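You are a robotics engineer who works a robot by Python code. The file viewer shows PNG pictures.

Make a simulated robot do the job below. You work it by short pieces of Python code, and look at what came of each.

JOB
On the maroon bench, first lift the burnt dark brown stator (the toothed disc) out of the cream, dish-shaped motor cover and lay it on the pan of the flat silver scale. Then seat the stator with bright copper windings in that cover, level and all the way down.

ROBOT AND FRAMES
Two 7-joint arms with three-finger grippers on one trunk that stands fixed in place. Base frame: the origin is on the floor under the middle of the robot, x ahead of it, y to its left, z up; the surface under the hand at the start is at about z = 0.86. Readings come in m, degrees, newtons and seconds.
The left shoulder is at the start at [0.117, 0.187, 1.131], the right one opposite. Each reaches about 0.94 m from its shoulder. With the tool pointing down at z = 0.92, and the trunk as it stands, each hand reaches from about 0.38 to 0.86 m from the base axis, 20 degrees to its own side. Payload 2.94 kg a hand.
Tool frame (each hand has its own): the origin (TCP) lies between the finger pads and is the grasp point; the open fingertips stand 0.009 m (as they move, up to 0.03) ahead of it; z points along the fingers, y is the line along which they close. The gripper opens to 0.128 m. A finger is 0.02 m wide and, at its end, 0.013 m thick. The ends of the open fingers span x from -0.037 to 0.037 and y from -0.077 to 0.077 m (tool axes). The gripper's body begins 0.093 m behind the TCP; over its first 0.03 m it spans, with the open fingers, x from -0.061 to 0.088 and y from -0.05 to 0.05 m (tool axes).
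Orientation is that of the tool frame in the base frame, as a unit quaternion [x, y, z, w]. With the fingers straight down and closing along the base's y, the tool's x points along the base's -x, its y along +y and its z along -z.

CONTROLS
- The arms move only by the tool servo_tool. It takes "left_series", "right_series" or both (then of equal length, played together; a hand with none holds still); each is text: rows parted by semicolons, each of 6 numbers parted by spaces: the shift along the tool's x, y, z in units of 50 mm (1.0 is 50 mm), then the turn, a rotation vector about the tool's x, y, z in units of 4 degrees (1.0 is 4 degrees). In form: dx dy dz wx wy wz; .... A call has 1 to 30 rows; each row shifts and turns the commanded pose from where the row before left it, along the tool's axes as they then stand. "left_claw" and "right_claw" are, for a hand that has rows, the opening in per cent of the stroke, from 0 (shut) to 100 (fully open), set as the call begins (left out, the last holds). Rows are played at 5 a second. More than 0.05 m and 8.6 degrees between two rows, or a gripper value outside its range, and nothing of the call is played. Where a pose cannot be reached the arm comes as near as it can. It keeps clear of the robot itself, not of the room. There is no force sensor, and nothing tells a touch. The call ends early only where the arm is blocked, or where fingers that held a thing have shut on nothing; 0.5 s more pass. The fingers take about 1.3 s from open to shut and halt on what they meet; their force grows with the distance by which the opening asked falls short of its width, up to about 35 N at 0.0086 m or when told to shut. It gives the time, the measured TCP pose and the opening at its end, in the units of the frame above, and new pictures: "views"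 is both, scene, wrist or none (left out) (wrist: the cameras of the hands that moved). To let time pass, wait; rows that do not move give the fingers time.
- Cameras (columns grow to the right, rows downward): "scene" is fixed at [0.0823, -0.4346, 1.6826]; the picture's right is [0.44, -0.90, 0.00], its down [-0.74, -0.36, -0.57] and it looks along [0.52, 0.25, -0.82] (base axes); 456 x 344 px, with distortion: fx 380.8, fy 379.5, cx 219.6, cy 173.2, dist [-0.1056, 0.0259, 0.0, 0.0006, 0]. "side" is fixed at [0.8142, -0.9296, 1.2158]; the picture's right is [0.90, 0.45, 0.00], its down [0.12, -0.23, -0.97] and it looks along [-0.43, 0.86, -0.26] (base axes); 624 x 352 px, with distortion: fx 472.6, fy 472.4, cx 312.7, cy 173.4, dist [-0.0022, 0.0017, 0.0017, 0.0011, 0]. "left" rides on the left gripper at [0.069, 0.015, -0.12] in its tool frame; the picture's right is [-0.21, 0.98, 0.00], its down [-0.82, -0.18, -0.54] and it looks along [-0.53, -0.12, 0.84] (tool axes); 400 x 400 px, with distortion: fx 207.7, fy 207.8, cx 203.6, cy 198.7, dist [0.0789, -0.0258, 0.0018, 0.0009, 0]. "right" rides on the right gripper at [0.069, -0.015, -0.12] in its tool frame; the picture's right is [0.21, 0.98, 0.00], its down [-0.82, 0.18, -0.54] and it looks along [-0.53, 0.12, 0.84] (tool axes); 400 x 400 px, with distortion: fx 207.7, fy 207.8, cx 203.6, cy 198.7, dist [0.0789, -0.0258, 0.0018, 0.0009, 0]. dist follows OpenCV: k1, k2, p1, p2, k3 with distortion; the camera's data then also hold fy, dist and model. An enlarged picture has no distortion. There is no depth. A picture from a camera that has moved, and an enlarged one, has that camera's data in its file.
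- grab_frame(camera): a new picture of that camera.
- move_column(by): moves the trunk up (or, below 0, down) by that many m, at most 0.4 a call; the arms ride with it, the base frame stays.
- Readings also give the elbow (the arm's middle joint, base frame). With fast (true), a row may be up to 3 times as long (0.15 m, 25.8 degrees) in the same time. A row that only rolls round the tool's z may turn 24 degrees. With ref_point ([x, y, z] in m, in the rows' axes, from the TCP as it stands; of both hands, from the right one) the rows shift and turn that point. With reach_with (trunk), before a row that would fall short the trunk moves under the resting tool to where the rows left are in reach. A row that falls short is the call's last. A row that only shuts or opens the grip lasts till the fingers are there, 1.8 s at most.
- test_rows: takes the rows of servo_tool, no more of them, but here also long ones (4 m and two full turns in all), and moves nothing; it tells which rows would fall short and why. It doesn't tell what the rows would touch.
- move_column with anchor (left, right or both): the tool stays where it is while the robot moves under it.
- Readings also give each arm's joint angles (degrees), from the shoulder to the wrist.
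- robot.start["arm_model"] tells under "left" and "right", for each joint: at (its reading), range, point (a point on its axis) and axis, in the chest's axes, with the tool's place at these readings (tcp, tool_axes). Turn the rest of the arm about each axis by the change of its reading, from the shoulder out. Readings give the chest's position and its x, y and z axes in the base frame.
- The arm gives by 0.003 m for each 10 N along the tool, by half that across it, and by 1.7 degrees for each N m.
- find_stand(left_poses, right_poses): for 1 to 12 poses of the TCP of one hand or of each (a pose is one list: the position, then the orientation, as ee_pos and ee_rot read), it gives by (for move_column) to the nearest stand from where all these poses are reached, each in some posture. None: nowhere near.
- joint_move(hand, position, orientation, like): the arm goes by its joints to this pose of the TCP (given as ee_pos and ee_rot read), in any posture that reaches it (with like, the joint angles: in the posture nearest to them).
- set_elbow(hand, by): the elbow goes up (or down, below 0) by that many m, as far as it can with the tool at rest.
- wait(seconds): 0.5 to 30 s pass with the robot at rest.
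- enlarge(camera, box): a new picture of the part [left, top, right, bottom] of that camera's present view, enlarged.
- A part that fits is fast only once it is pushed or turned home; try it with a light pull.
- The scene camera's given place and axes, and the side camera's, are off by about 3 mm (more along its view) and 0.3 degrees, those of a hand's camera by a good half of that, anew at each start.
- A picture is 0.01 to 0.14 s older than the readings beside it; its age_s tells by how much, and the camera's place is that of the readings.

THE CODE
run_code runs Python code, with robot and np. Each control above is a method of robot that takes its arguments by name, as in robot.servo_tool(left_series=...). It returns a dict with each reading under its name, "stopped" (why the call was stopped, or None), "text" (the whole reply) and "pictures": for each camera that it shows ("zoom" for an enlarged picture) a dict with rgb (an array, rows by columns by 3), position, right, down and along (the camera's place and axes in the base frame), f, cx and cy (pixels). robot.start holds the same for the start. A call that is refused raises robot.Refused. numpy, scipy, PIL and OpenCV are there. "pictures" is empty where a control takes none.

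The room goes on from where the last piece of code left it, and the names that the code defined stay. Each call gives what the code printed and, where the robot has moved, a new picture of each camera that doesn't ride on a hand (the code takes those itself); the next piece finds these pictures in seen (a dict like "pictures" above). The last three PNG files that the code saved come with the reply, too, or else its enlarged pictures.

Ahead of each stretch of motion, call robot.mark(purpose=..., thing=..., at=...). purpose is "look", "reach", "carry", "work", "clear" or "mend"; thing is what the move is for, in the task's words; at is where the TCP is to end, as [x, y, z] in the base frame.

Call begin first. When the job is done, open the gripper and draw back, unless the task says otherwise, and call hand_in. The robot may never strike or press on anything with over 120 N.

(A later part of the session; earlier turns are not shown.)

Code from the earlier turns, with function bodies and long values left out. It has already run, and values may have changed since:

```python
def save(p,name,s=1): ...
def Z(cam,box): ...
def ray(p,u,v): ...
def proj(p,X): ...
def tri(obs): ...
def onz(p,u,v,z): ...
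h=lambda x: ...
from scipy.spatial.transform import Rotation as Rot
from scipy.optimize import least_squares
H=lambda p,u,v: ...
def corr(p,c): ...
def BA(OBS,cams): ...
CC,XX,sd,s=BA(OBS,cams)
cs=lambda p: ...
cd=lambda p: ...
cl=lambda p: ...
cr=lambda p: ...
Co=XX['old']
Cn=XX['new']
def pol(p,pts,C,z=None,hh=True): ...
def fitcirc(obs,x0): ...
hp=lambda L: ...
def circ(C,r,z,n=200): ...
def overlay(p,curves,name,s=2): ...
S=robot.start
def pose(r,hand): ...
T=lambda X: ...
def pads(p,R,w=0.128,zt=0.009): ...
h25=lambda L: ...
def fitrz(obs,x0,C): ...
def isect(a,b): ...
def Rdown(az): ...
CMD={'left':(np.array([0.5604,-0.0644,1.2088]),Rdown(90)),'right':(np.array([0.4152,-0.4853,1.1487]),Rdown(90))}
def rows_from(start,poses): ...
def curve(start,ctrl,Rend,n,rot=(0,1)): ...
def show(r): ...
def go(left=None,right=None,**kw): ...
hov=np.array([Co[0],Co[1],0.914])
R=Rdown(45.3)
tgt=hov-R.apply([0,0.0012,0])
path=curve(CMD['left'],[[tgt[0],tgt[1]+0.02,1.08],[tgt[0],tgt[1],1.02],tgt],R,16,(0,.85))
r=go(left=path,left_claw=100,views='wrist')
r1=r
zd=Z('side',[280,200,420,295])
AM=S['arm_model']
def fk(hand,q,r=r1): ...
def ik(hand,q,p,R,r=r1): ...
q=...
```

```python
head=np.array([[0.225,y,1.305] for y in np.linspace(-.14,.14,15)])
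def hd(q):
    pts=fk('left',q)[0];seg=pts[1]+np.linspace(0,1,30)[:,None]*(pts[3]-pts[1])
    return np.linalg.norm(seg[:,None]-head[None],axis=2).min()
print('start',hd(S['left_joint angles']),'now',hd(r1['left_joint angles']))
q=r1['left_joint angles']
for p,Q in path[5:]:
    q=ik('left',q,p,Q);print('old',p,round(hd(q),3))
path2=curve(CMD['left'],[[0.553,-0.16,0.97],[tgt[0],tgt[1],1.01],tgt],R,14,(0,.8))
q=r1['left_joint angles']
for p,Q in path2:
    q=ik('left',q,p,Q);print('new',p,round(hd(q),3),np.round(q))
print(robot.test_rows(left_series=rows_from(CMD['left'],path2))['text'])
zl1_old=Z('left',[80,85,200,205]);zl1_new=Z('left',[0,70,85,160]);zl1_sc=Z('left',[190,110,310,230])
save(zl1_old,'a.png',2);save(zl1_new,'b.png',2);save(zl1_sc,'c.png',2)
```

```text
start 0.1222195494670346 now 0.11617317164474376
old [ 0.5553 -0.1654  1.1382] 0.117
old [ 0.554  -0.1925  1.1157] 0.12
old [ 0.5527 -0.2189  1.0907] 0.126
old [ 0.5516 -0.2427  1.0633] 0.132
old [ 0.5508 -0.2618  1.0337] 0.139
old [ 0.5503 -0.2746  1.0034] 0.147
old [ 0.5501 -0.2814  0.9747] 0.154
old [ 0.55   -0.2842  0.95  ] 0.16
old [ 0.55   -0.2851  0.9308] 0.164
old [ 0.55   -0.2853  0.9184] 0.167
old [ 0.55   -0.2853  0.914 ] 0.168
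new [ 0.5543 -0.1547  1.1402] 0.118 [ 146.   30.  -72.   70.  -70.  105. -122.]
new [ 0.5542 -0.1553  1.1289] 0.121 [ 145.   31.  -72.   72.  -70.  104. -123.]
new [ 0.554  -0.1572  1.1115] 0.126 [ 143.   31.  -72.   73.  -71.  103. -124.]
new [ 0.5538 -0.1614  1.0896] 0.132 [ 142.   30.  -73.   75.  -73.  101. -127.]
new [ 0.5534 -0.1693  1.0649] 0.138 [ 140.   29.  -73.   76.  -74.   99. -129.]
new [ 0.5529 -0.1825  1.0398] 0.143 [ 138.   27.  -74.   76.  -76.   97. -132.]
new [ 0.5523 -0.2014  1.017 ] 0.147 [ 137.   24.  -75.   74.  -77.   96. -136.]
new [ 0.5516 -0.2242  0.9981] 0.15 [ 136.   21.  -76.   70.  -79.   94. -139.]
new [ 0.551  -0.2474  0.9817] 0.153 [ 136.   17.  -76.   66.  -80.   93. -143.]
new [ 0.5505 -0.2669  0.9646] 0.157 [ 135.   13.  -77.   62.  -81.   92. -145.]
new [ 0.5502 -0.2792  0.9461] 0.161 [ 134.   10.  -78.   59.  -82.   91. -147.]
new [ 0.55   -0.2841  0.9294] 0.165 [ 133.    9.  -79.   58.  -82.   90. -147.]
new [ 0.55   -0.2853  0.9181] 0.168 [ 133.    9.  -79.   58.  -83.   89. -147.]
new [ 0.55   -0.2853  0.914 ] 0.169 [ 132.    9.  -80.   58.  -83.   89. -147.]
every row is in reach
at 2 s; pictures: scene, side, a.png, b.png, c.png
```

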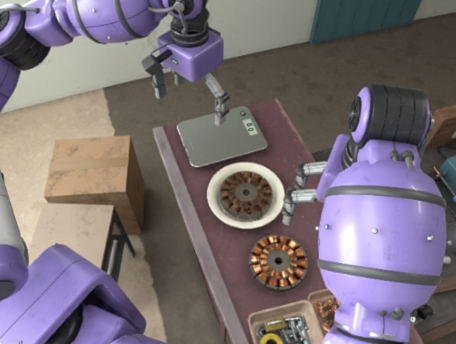

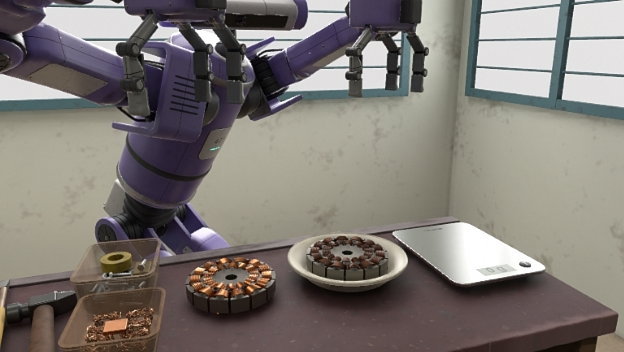

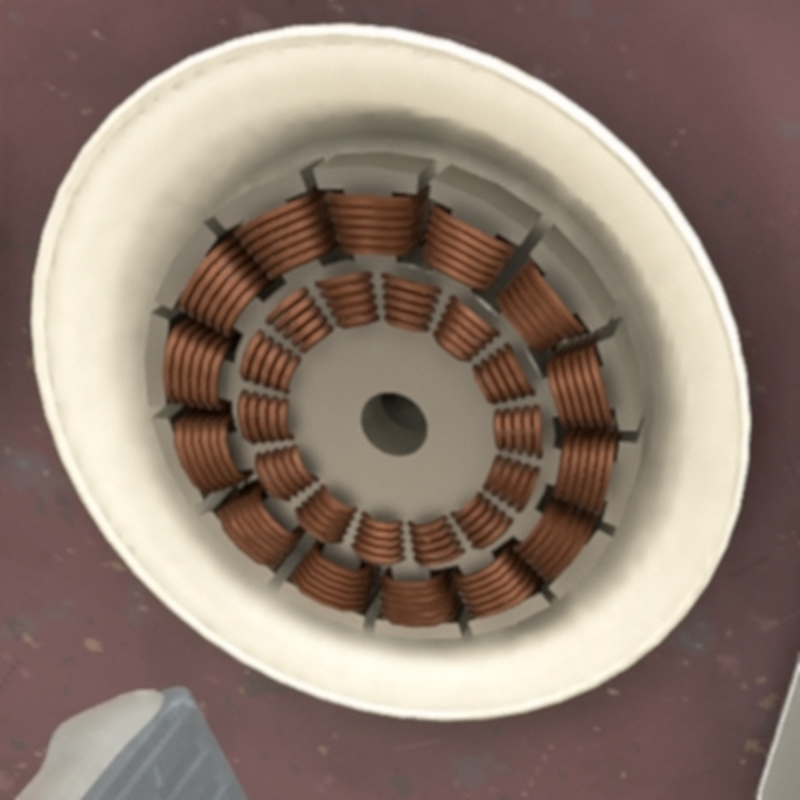

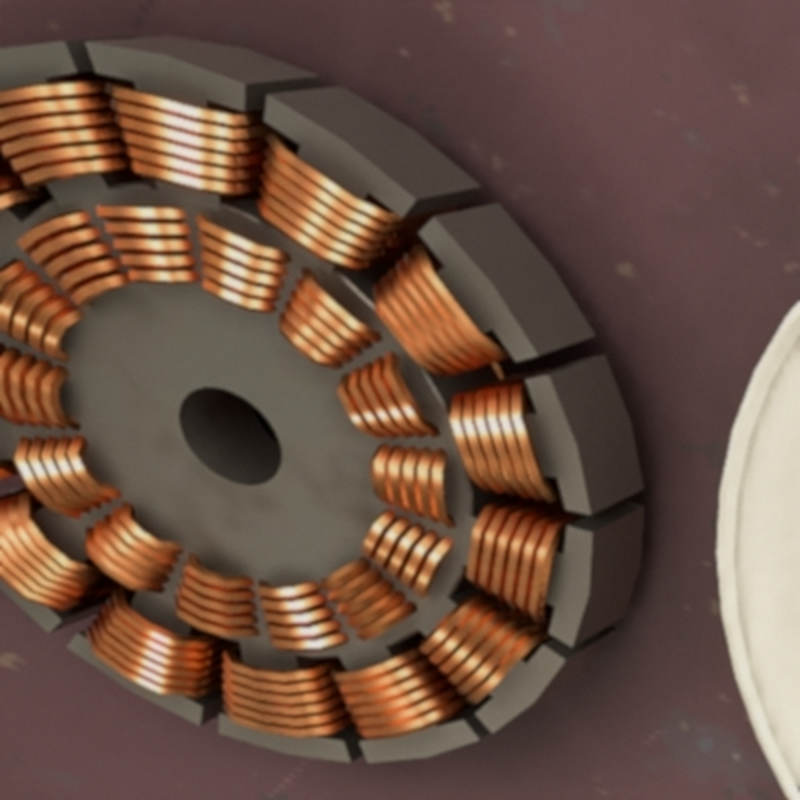

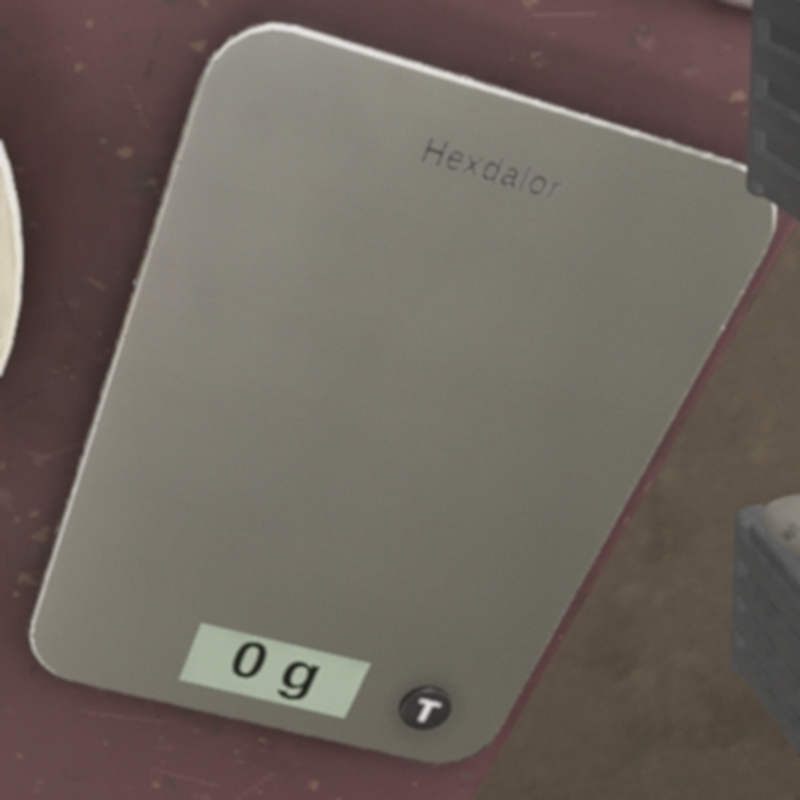

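```python
print(onz(cl(zl1_old),h(394),h(423),Co[2])-Co, onz(cl(zl1_new),h(230.5),h(436),Cn[2])-Cn)
def go(left=None,right=None,**kw):
    a={}
    if left: a['left_series']=rows_from(CMD['left'],left)
    if right: a['right_series']=rows_from(CMD['right'],right)
    r=robot.servo_tool(**a,**kw)
    for hd_,pp in(('left',left),('right',right)):
        if pp: CMD[hd_]=pp[-1] if not r['stopped'] else pose(r,hd_)
    show(r);return r
robot.mark(purpose='reach',thing='burnt dark brown stator',at=[float(x) for x in tgt])
r=go(left=path2,left_claw=100,views='wrist');r2=r
save(r['pictures']['left'],'a.png',2)
zd=Z('side',[280,200,420,295]);save(zd,'b.png',2)
```

```text
[-0.0027 -0.      0.    ] [-0.0023  0.0012  0.    ]
t 5.1 stopped None
left [ 0.5502 -0.2854  0.9134] err mm [ 0.1858 -0.0673 -0.6   ] rot err [0.     0.     0.0332] w 0.1281 [146.2, 8.3, -104.9, 58.6, -56.0, 73.6, -152.3] [0.4284, 0.0219, 1.228]
right [ 0.4149 -0.484   1.1495] err mm [-0.3  1.3  0.8] rot err [0. 0. 0.] w 0.1278 [-62.2, 100.2, 123.1, 95.7, 109.5, -115.2, 16.5] [0.1174, -0.5391, 1.229]
[0.07, 0.0002, 1.1172]
at 5 s; pictures: scene, side, a.png, b.png
```

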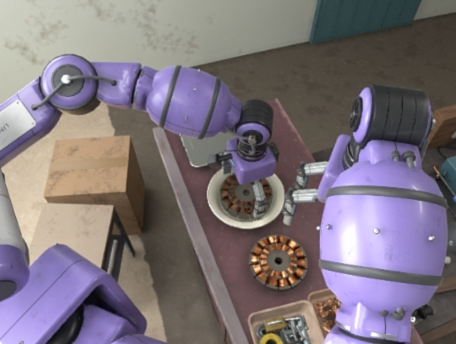

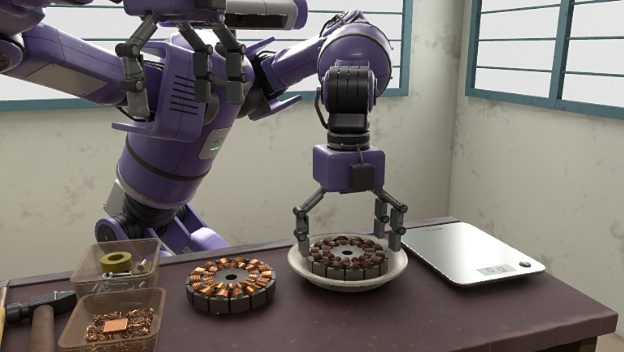

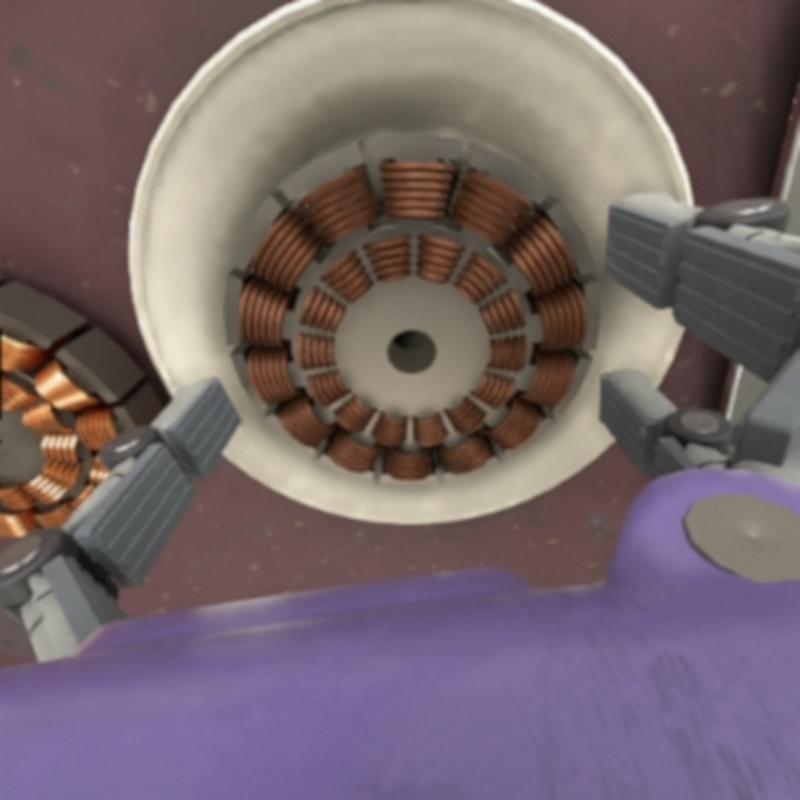

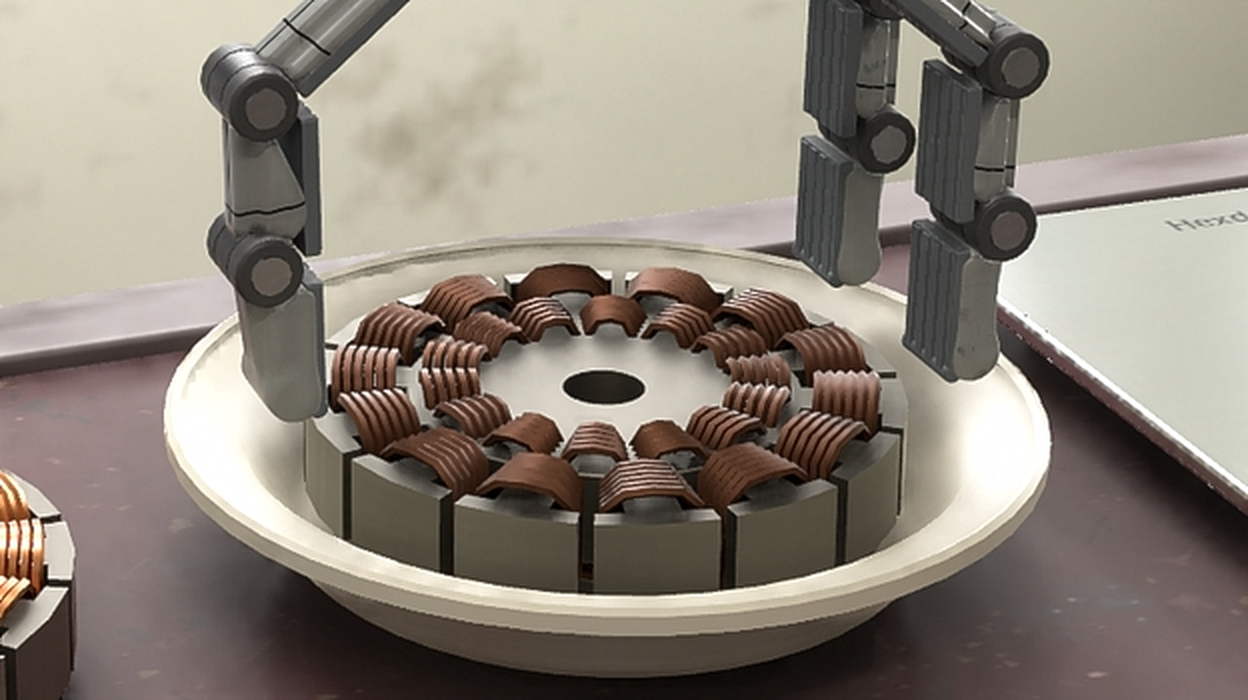

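```python
zA=Z('left',[105,55,310,250]);zB=Z('left',[70,175,140,245]);zC=Z('left',[255,90,395,245])
save(zA,'a.png',3);save(zB,'b.png',2);save(zC,'c.png',3)
```

```text
at 5 s; pictures: a.png, b.png, c.png
```

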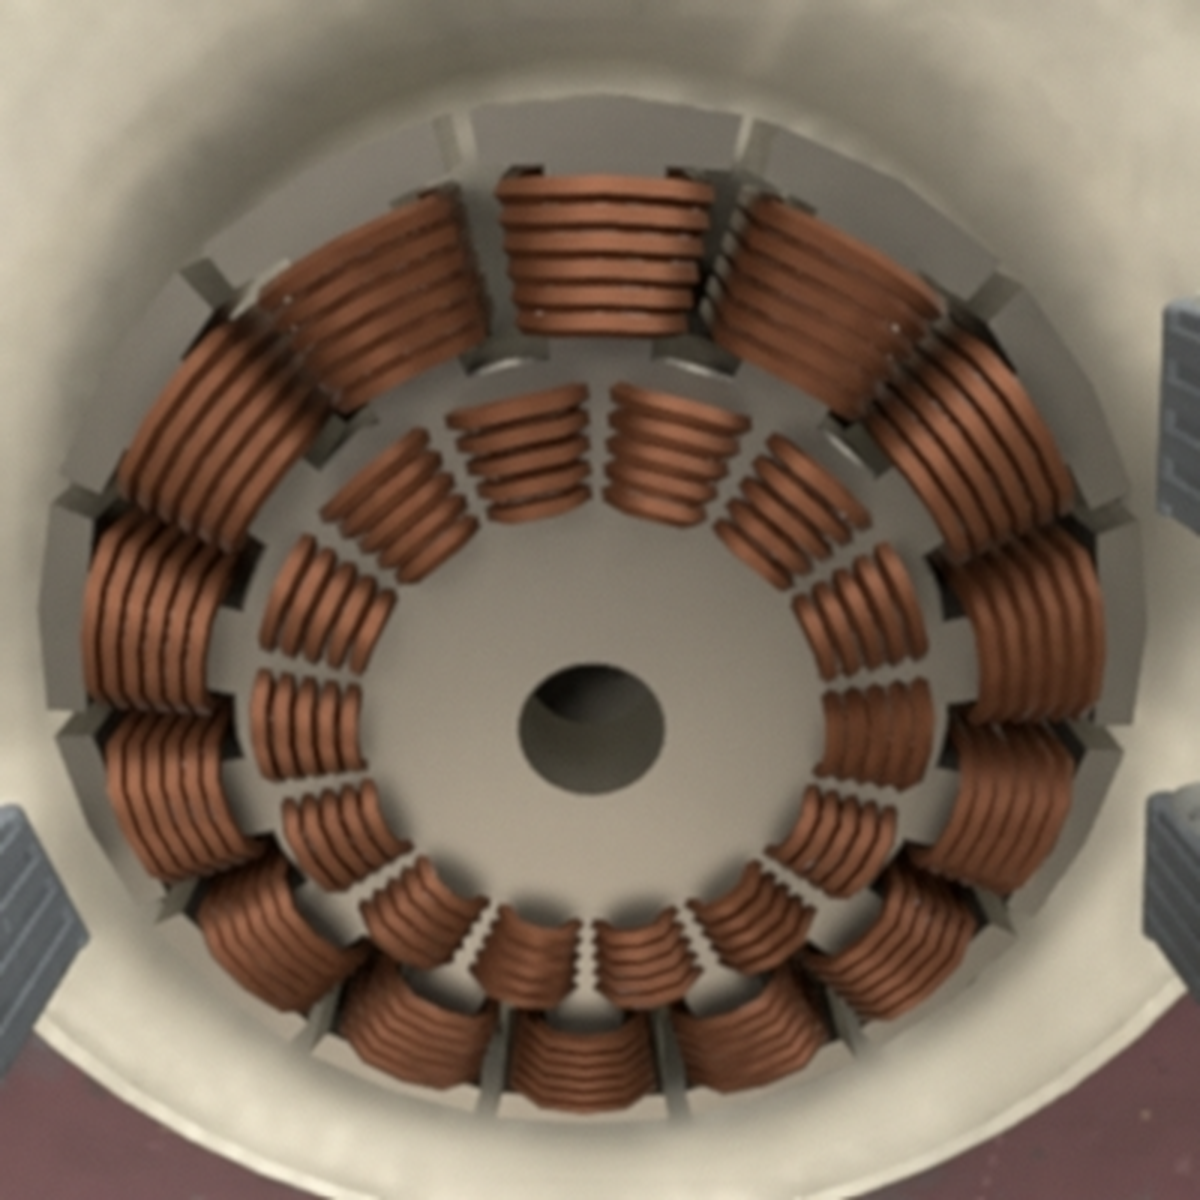

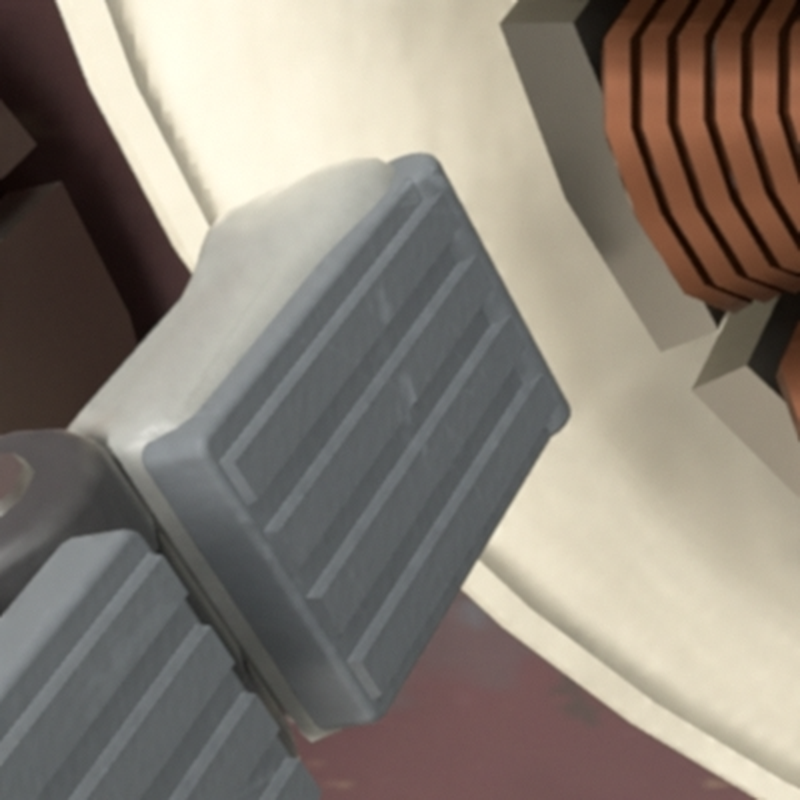

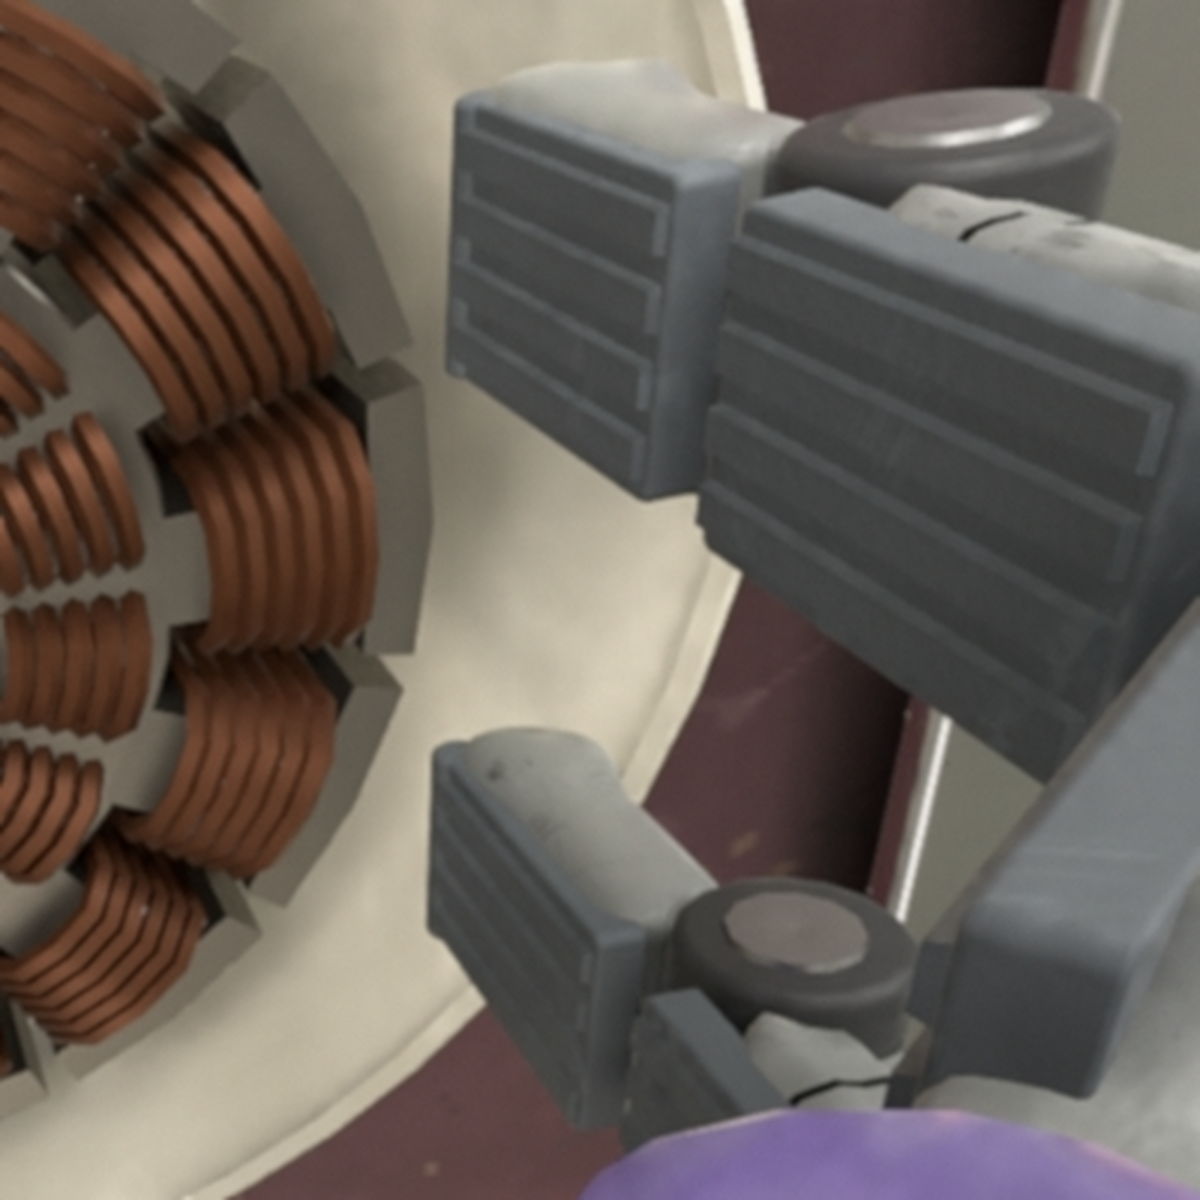

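```python
zD=Z('side',[280,222,350,280]);zE=Z('side',[350,205,420,263]);zF=Z('scene',[213,172,289,229])
save(zD,'a.png',2);save(zE,'b.png',2);save(zF,'c.png',2)
```

```text
at 5 s; pictures: a.png, b.png, c.png
```

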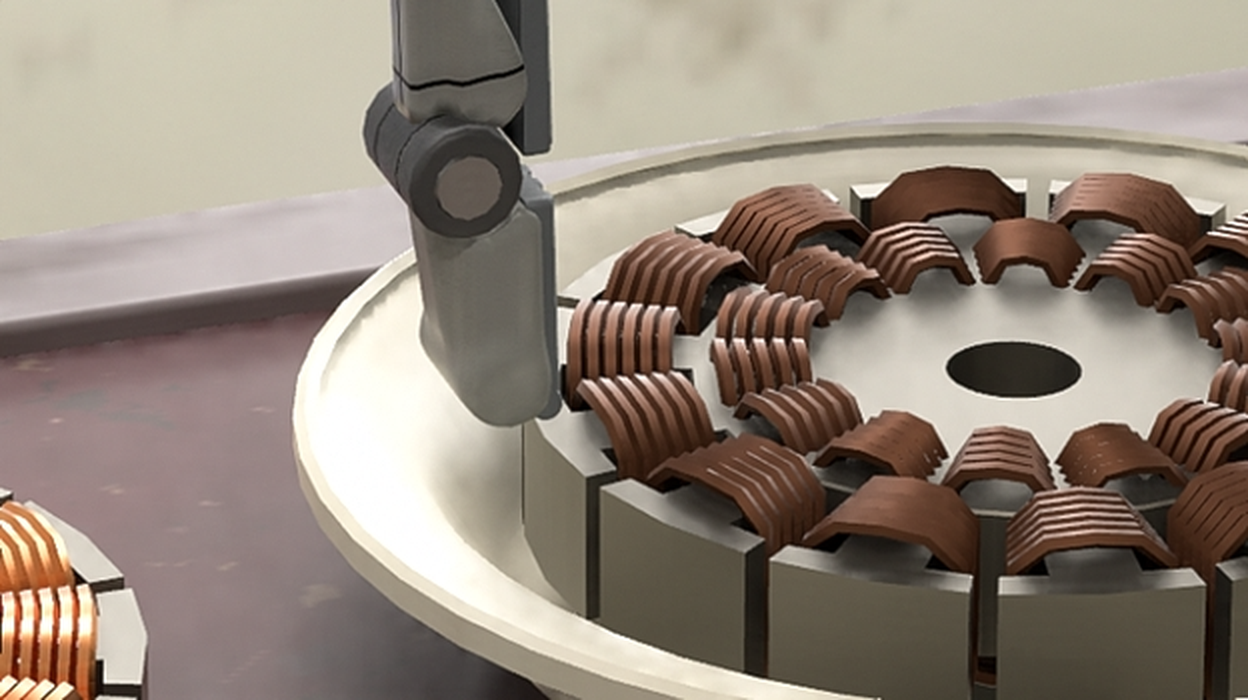

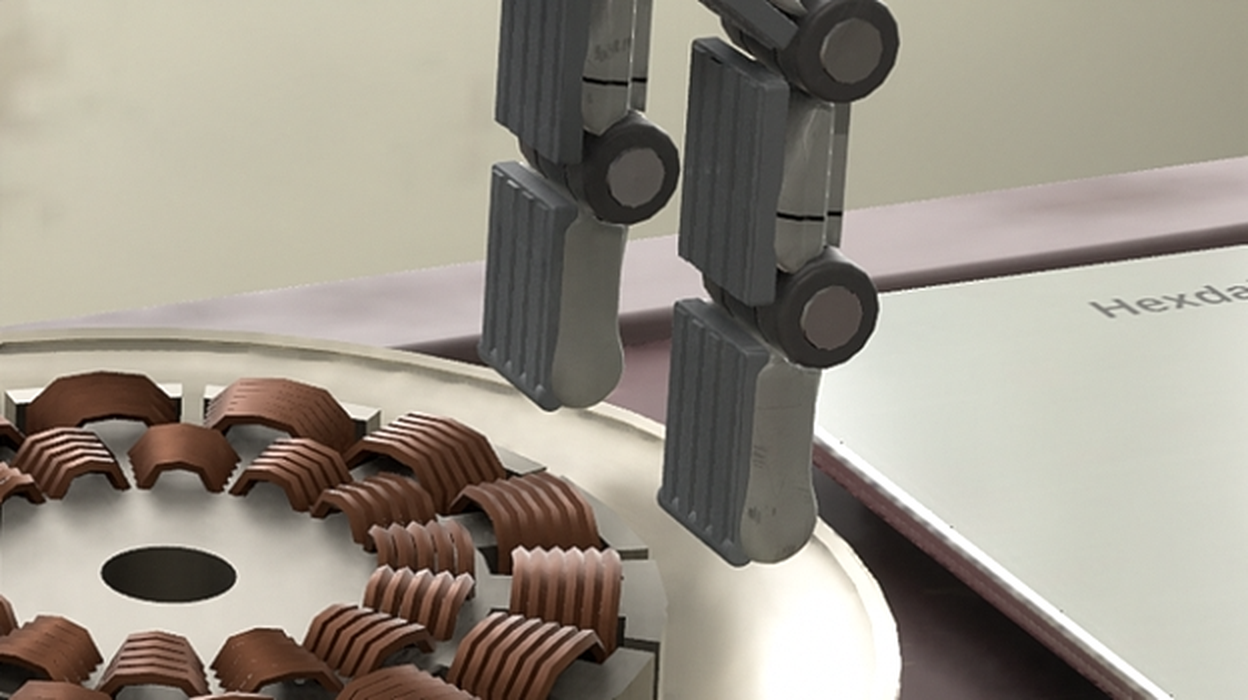

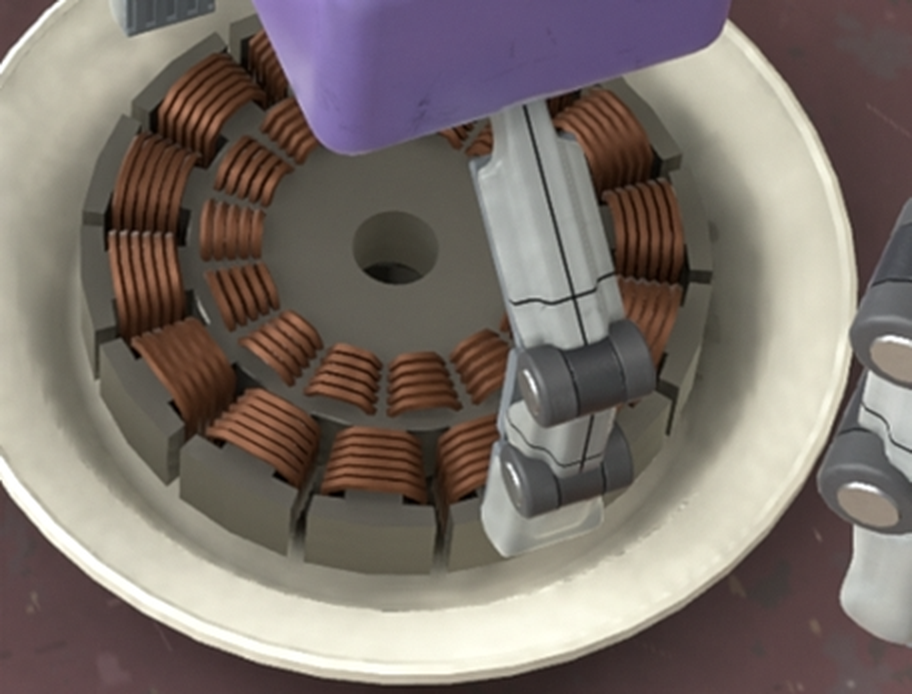

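```python
def sc(L,s): return [((u+.5)/s-.5,(v+.5)/s-.5) for u,v in L]
PITCH=360/14
def corners(C,Rs,ph,dl,tilt=(0,0)):
    a=np.radians(np.r_[ph+np.arange(14)*PITCH-dl,ph+np.arange(14)*PITCH+dl])
    P=np.vstack([np.stack([Rs*np.cos(a),Rs*np.sin(a),0*a],1),[0,0,0]])
    return C+Rot.from_rotvec([tilt[0],tilt[1],0]).apply(P)
def localfit(hand,r,st,pd,C0,ph0,verbose=True):
    p0,R0=pose(r,hand);cams=[hand,'side']
    idx=[[int(np.argmin(np.linalg.norm(proj(corr(p,CC[c]),corners(C0,.065,ph0,1.3))-pt+ (np.array(pts[0])-proj(corr(p,CC[c]),C0)[0] if hub else 0),axis=1))) for pt in pts] for c,p,pts,hub in st]
    def unpack(x): return x[:6],x[6:12],x[12:15],x[15],x[16],x[17],x[18:21],x[21:24],x[24],x[25],x[26],x[27]
    def res(x):
        ch,cd_,C,Rs,ph,dl,dp,dr,W,Ln,e,W2=unpack(x);cc={hand:ch,'side':cd_};out=[]
        out+=list(ch/np.array([.0015,.0015,.0025,.003,.003,.003]))+list((cd_-CC['side'])/np.array([.002,.002,.003,.002,.002,.002]))+list(dp/.0007)+list(dr/.002)+[(Rs-.065)/.0005]
        M=corners(C,Rs,ph*100,dl*100)
        for (c,p,pts,hub),ii in zip(st,idx): out+=list(((proj(corr(p,cc[c]),M[ii])-pts)/(0.8 if c=='side' else p['f']/600)).ravel())
        RR=Rot.from_rotvec(dr)*R0
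        for c,p,xx,sg,ys,top,pt in pd:
            X=p0+dp+RR.apply([xx-sg*e,ys*(W2 if top else W)/2,.0085-top*Ln]);out+=list((proj(corr(p,cc[c]),X)[0]-pt)/(1 if c=='side' else p['f']/500))
        return np.array(out)
    x=np.r_[CC[hand],CC['side'],C0,.065,ph0/100,.013,np.zeros(6),.129,.029,0,.129]
    for it in range(3):
        s=least_squares(res,x,x_scale=.001,loss='soft_l1');x=s.x
        ch,cd_,C,Rs,ph,dl,dp,dr,W,Ln,e,W2=unpack(x);cc={hand:ch,'side':cd_}
        idx=[[int(np.argmin(np.linalg.norm(proj(corr(p,cc[c]),corners(C,Rs,ph*100,1.3))-pt,axis=1))) for pt in pts] for c,p,pts,hub in st]
    RR=Rot.from_rotvec(dr)*R0;rel=RR.inv().apply(C-p0-dp)
    print('cost',s.cost,len(s.fun),'C',C,'R',Rs,'ph',ph*100,dl*100,'\ndp',dp,'dr',np.degrees(dr),'W',W,W2,'L',Ln,'e',e,'\nch',ch,'cd',cd_,'\nstator in tool mm',rel*1000)
    if verbose: print(np.round(s.fun,1))
    return dict(ch=ch,cd=cd_,C=C,rel=rel,dp=dp,dr=dr,ph=ph*100,Rs=Rs)
st=[('left',zA,sc([(591.5,731),(469,107),(741,114),(772,121),(1000,265),(1021,285),(1130,493),(1137,518),(1132,723),(1123,752),(1027,916),(1012,936),(498,1117),(475,1114),(155,921),(137,898),(55,738),(47,708),(54,502),(60,473),(180,271),(201,252),(433,117)],3),True),
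('left',zB,sc([(502,24),(664,351),(693,387)],2),False),
('left',zC,sc([(237,42),(269,72),(412,342),(420,383),(414,652),(402,690),(283,905),(260,931)],3),False),
('side',zD,sc([(1014,369),(584,477),(600,488),(748,551),(769,561),(972,590),(999,591),(1205,584)],2),True),
('side',zE,sc([(168.5,574),(7,390),(181,384),(201,385),(381,409),(545,468),(648,549)],2),True)]
def PD(c,p,s,L): return [(c,p,x,sg,ys,top,sc([pt],s)[0]) for x,sg,ys,top,pt in L]
pdL=PD('left',zB,2,[(.01,1,-1,0,(435,157)),(-.01,-1,-1,0,(572,413)),(.01,1,-1,1,(203,440)),(-.01,-1,-1,1,(380,718))])+\
PD('left',zC,3,[(.037,1,1,0,(457,99)),(.017,-1,1,0,(446,371)),(.037,1,1,1,(677,180)),(.017,-1,1,1,(645,498)),(-.017,1,1,0,(434,750)),(-.037,-1,1,0,(428,930)),(-.017,1,1,1,(598,938)),(-.037,-1,1,1,(578,1125))])+\
PD('side',zD,2,[(-.01,-1,-1,0,(561,412)),(-.01,-1,-1,1,(553,196))])+\
PD('side',zE,2,[(.037,1,1,0,(479,357)),(.017,-1,1,0,(543,408)),(.037,1,1,1,(493,164)),(.017,-1,1,1,(557,208)),(-.017,1,1,0,(657,505)),(-.037,-1,1,0,(730,566)),(-.017,1,1,1,(674,301)),(-.037,-1,1,1,(747,351))])
F1=localfit('left',r2,st,pdL,Co,6.7)
```

```text
cost 46.41339175489972 161 C [ 0.5508 -0.2832  0.8964] R 0.06509110623221333 ph 6.45147745064381 1.523865983479597 
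dp [-0.0002  0.0002  0.0001] dr [-0.0666  0.0074 -0.019 ] W 0.12929695237048816 0.13124024649954727 L 0.028915664955306782 e 0.0002533506114416353 
ch [ 0.0004  0.0014  0.003   0.0005  0.0011 -0.0019] cd [-0.0023  0.0013 -0.001  -0.     -0.0007  0.0008] 
stator in tool mm [ 0.8343  2.016  17.0974]
[ 0.2  1.   1.2  0.2  0.4 -0.6 -0.2  0.5  0.3  0.6  0.3 -0.9 -0.3  0.3  0.2 -0.6  0.1 -0.2  0.2 -0.  -0.5 -0.5  1.8  0.6  0.7  2.7  2.3 -0.2 -2.
  0.7  0.1  0.4 -1.6  0.1  0.2 -0.5  0.7  0.3 -1.   3.3  0.4  2.8 -0.1 -0.6 -0.7 -0.5 -1.2 -0.5  1.9  0.7  3.6  0.1 -1.2  1.   0.7 -1.   0.  -0.1
  0.1 -0.7  0.1  0.8 -2.2 -0.4  1.3 -0.2 -0.9 -0.4 -0.4 -0.2 -0.   0.3 -0.5 -0.3  0.3 -0.3  0.3 -0.1 -0.8 -1.   0.3 -0.1 -1.2  0.   0.7  0.7  0.4
 -0.4 -0.1  1.7 -0.2  0.5 -0.6 -1.4  0.9  0.5 -1.1 -1.5  1.2 -0.6  1.5  0.3 -0.1  0.   0.2 -1.5  0.6  0.3 -0.   2.9  0.1 -0.7  0.   0.2 -1.  -0.7
 -0.5  0.3 -0.6 -0.2 -0.9 -0.2  0.4 -0.   0.6 -0.7  0.7 -0.  -0.9 -0.1 -0.4 -0.4  1.  -0.2 -0.7 -0.1 -2.2  0.2 -0.   0.2  1.8  0.  -0.6  0.1  1.8
  0.7 -0.1 -0.3 -0.   0.2 -0.4 -0.3  1.2  1.2 -0.2 -0.1 -1.6  0.5 -0.7 -0.2  1.2]
at 5 s; pictures: none, as the robot has not moved
```

```python
p,R=CMD['left']
d=np.array([F1['rel'][0],F1['rel'][1]-0.00115,0])
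steps=[(0.6,.0015),(1,.004),(1,.0065),(1,.009),(1,.0115),(1,.014),(1,.016),(1,.017)]
path=[(p+R.apply(d*a+[0,0,z]),R) for a,z in steps]
robot.mark(purpose='reach',thing='burnt dark brown stator',at=[float(x) for x in path[-1][0]])
r3=go(left=path,left_claw=100)
z3A=Z('left',[85,60,335,270]);z3D=Z('side',[280,222,350,280]);z3E=Z('side',[350,205,420,263])
save(z3A,'a.png',3);save(z3D,'b.png',2);save(z3E,'c.png',2)
```

```text
t 6.6 stopped stopped in row 6 (left hand): the arm was blocked (arm near the robot's body); the commanded pose is now the measured one
left [ 0.5501 -0.2839  0.906 ] err mm [0. 0. 0.] rot err [0. 0. 0.] w 0.1281 [145.5, 8.3, -105.1, 58.9, -56.5, 73.2, -152.1] [0.4292, 0.0187, 1.227]
right [ 0.4148 -0.484   1.1494] err mm [-0.4  1.3  0.7] rot err [0. 0. 0.] w 0.1278 [-62.2, 100.2, 123.1, 95.8, 109.5, -115.2, 16.5] [0.1174, -0.5391, 1.229]
[0.07, 0.0002, 1.1172]
at 7 s; pictures: scene, side, a.png, b.png, c.png
```

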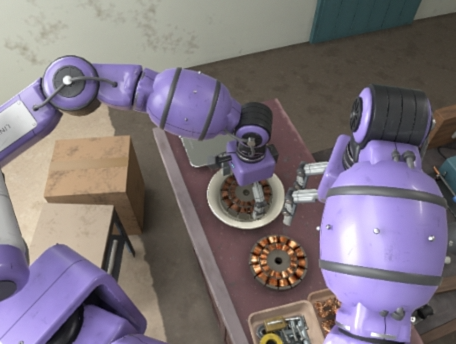

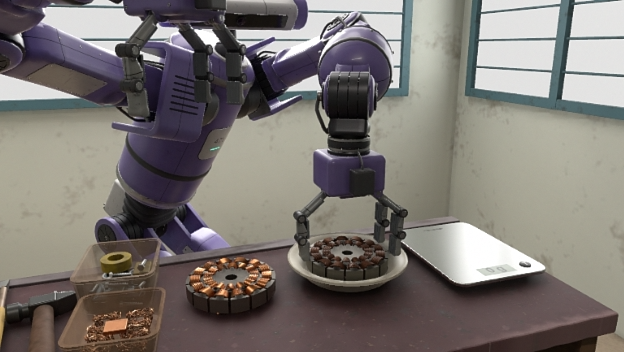

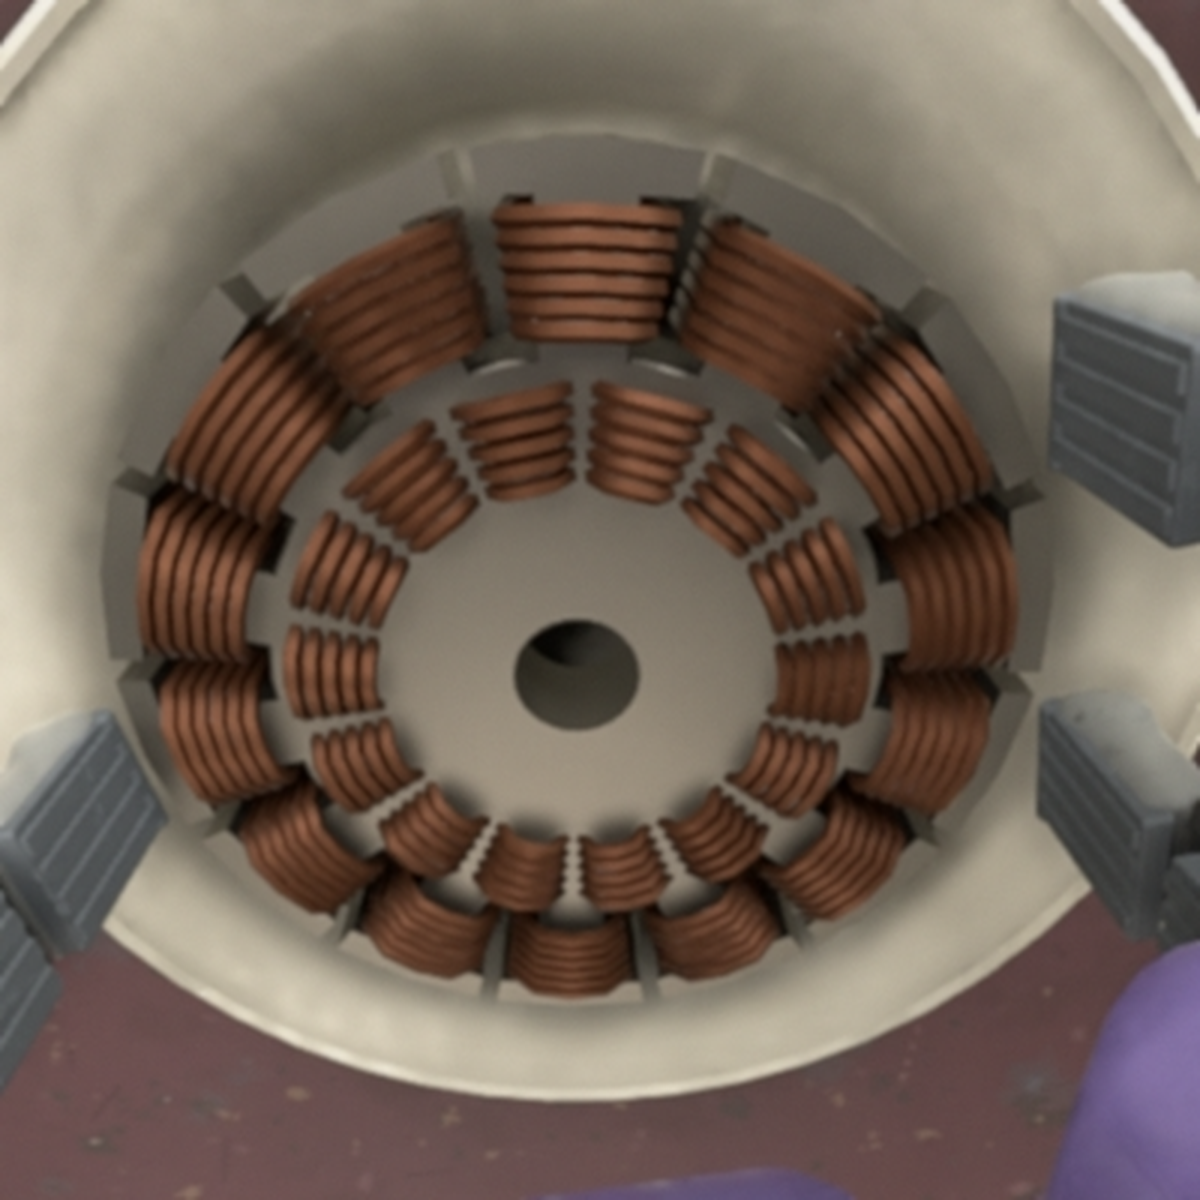

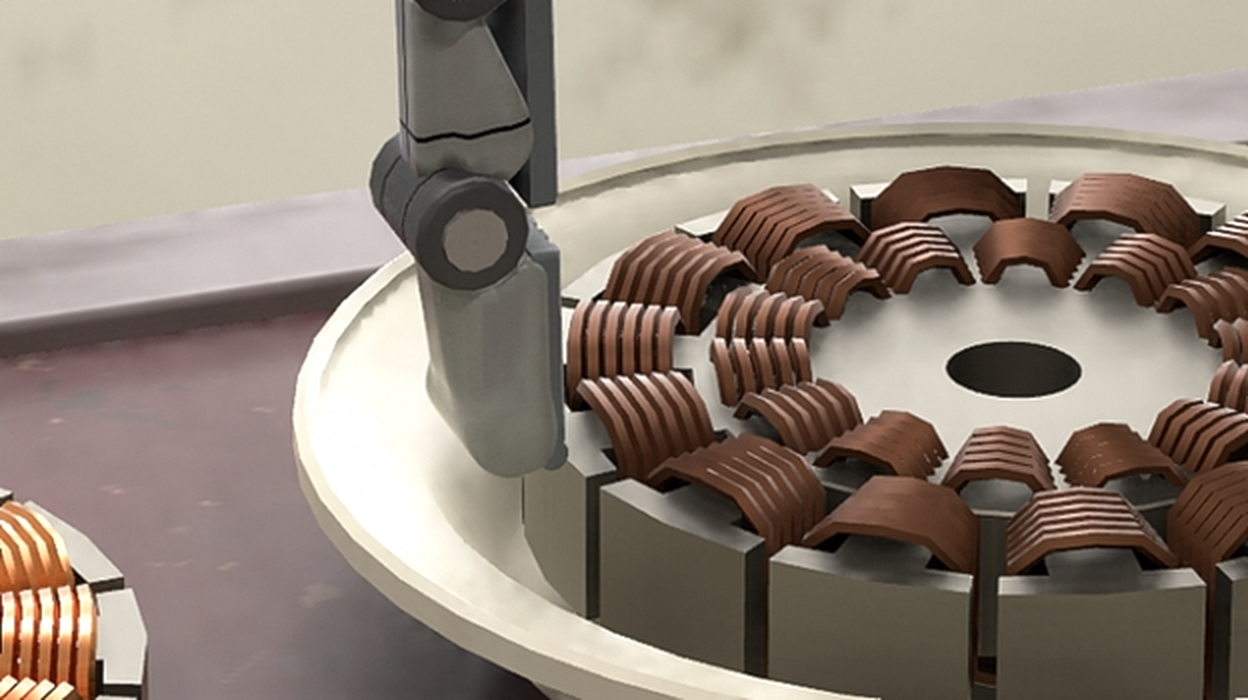

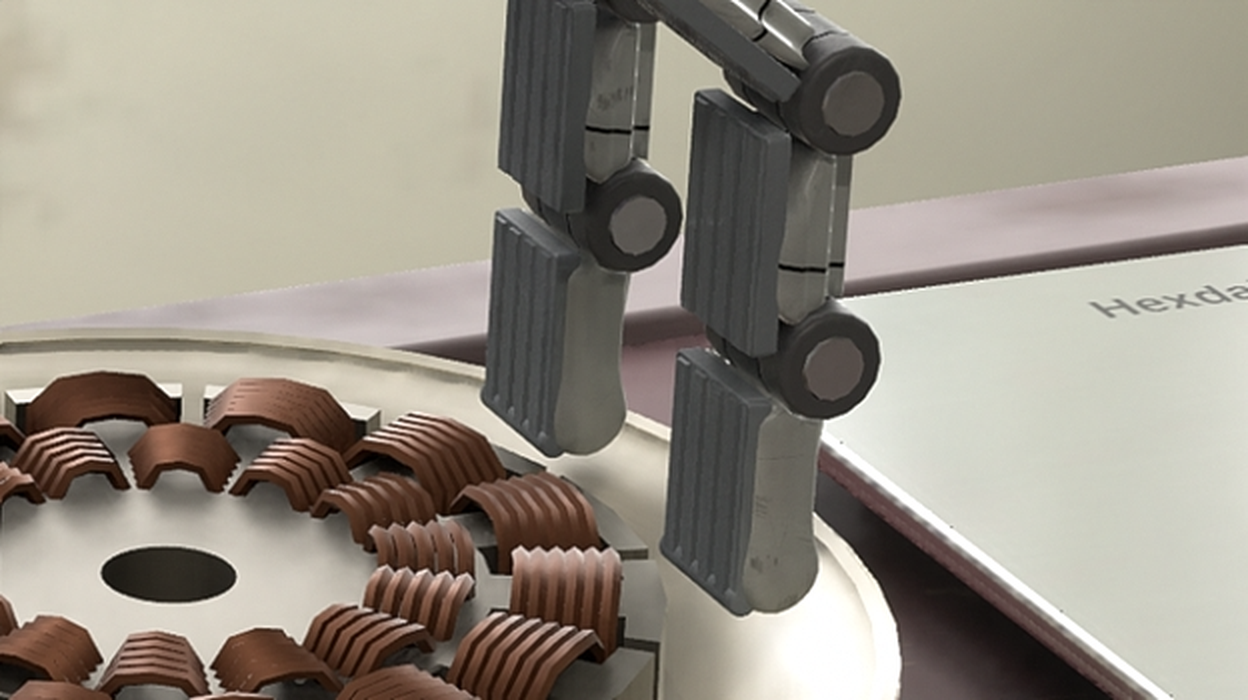

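```python
print(hd(r3['left_joint angles']))
robot.mark(purpose='mend',thing='burnt dark brown stator',at=[float(x) for x in CMD['left'][0]])
r4=robot.set_elbow(hand='left',by=-0.09);print(r4['text']);show(r4);print(hd(r4['left_joint angles']))
z4A=Z('left',[85,60,335,270]);z4B=Z('left',[70,175,140,245]);z4C=Z('left',[255,90,395,245])
save(z4A,'a.png',3);save(z4B,'b.png',2);save(z4C,'c.png',3)
```

```text
0.13558220545142965
time_s: 7.0
left_ee_pos: [0.5502, -0.2839, 0.9061]
left_ee_rot: [0.38, 0.925, 0.0, -0.001]
left_gripper_width: 0.1281
left_joint angles: [145.5, 8.3, -105.1, 58.9, -56.5, 73.2, -152.1]
left_elbow: [0.4292, 0.0187, 1.227]
left hand out of reach, approached as far as the arm can: row 1
right_ee_pos: [0.4148, -0.484, 1.1494]
right_ee_rot: [0.0, 1.0, 0.0, 0.0]
right_gripper_width: 0.1278
right_joint angles: [-62.2, 100.2, 123.1, 95.8, 109.5, -115.2, 16.5]
right_elbow: [0.1174, -0.5391, 1.229]
trunk travel left (down, up): [-0.321, 0.226]
chest position: [0.07, 0.0002, 1.1172]
chest axes: [[0.8338, 0.0, -0.5521], [0.0, 1.0, 0.0], [0.5521, 0.0, 0.8338]]
t 7.0 stopped None
left [ 0.5502 -0.2839  0.9061] err mm [0.1 0.  0.1] rot err [0. 0. 0.] w 0.1281 [145.5, 8.3, -105.1, 58.9, -56.5, 73.2, -152.1] [0.4292, 0.0187, 1.227]
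right [ 0.4148 -0.484   1.1494] err mm [-0.4  1.3  0.7] rot err [0. 0. 0.] w 0.1278 [-62.2, 100.2, 123.1, 95.8, 109.5, -115.2, 16.5] [0.1174, -0.5391, 1.229]
[0.07, 0.0002, 1.1172]
0.13558220545142965
at 7 s; pictures: scene, side, a.png, b.png, c.png
```

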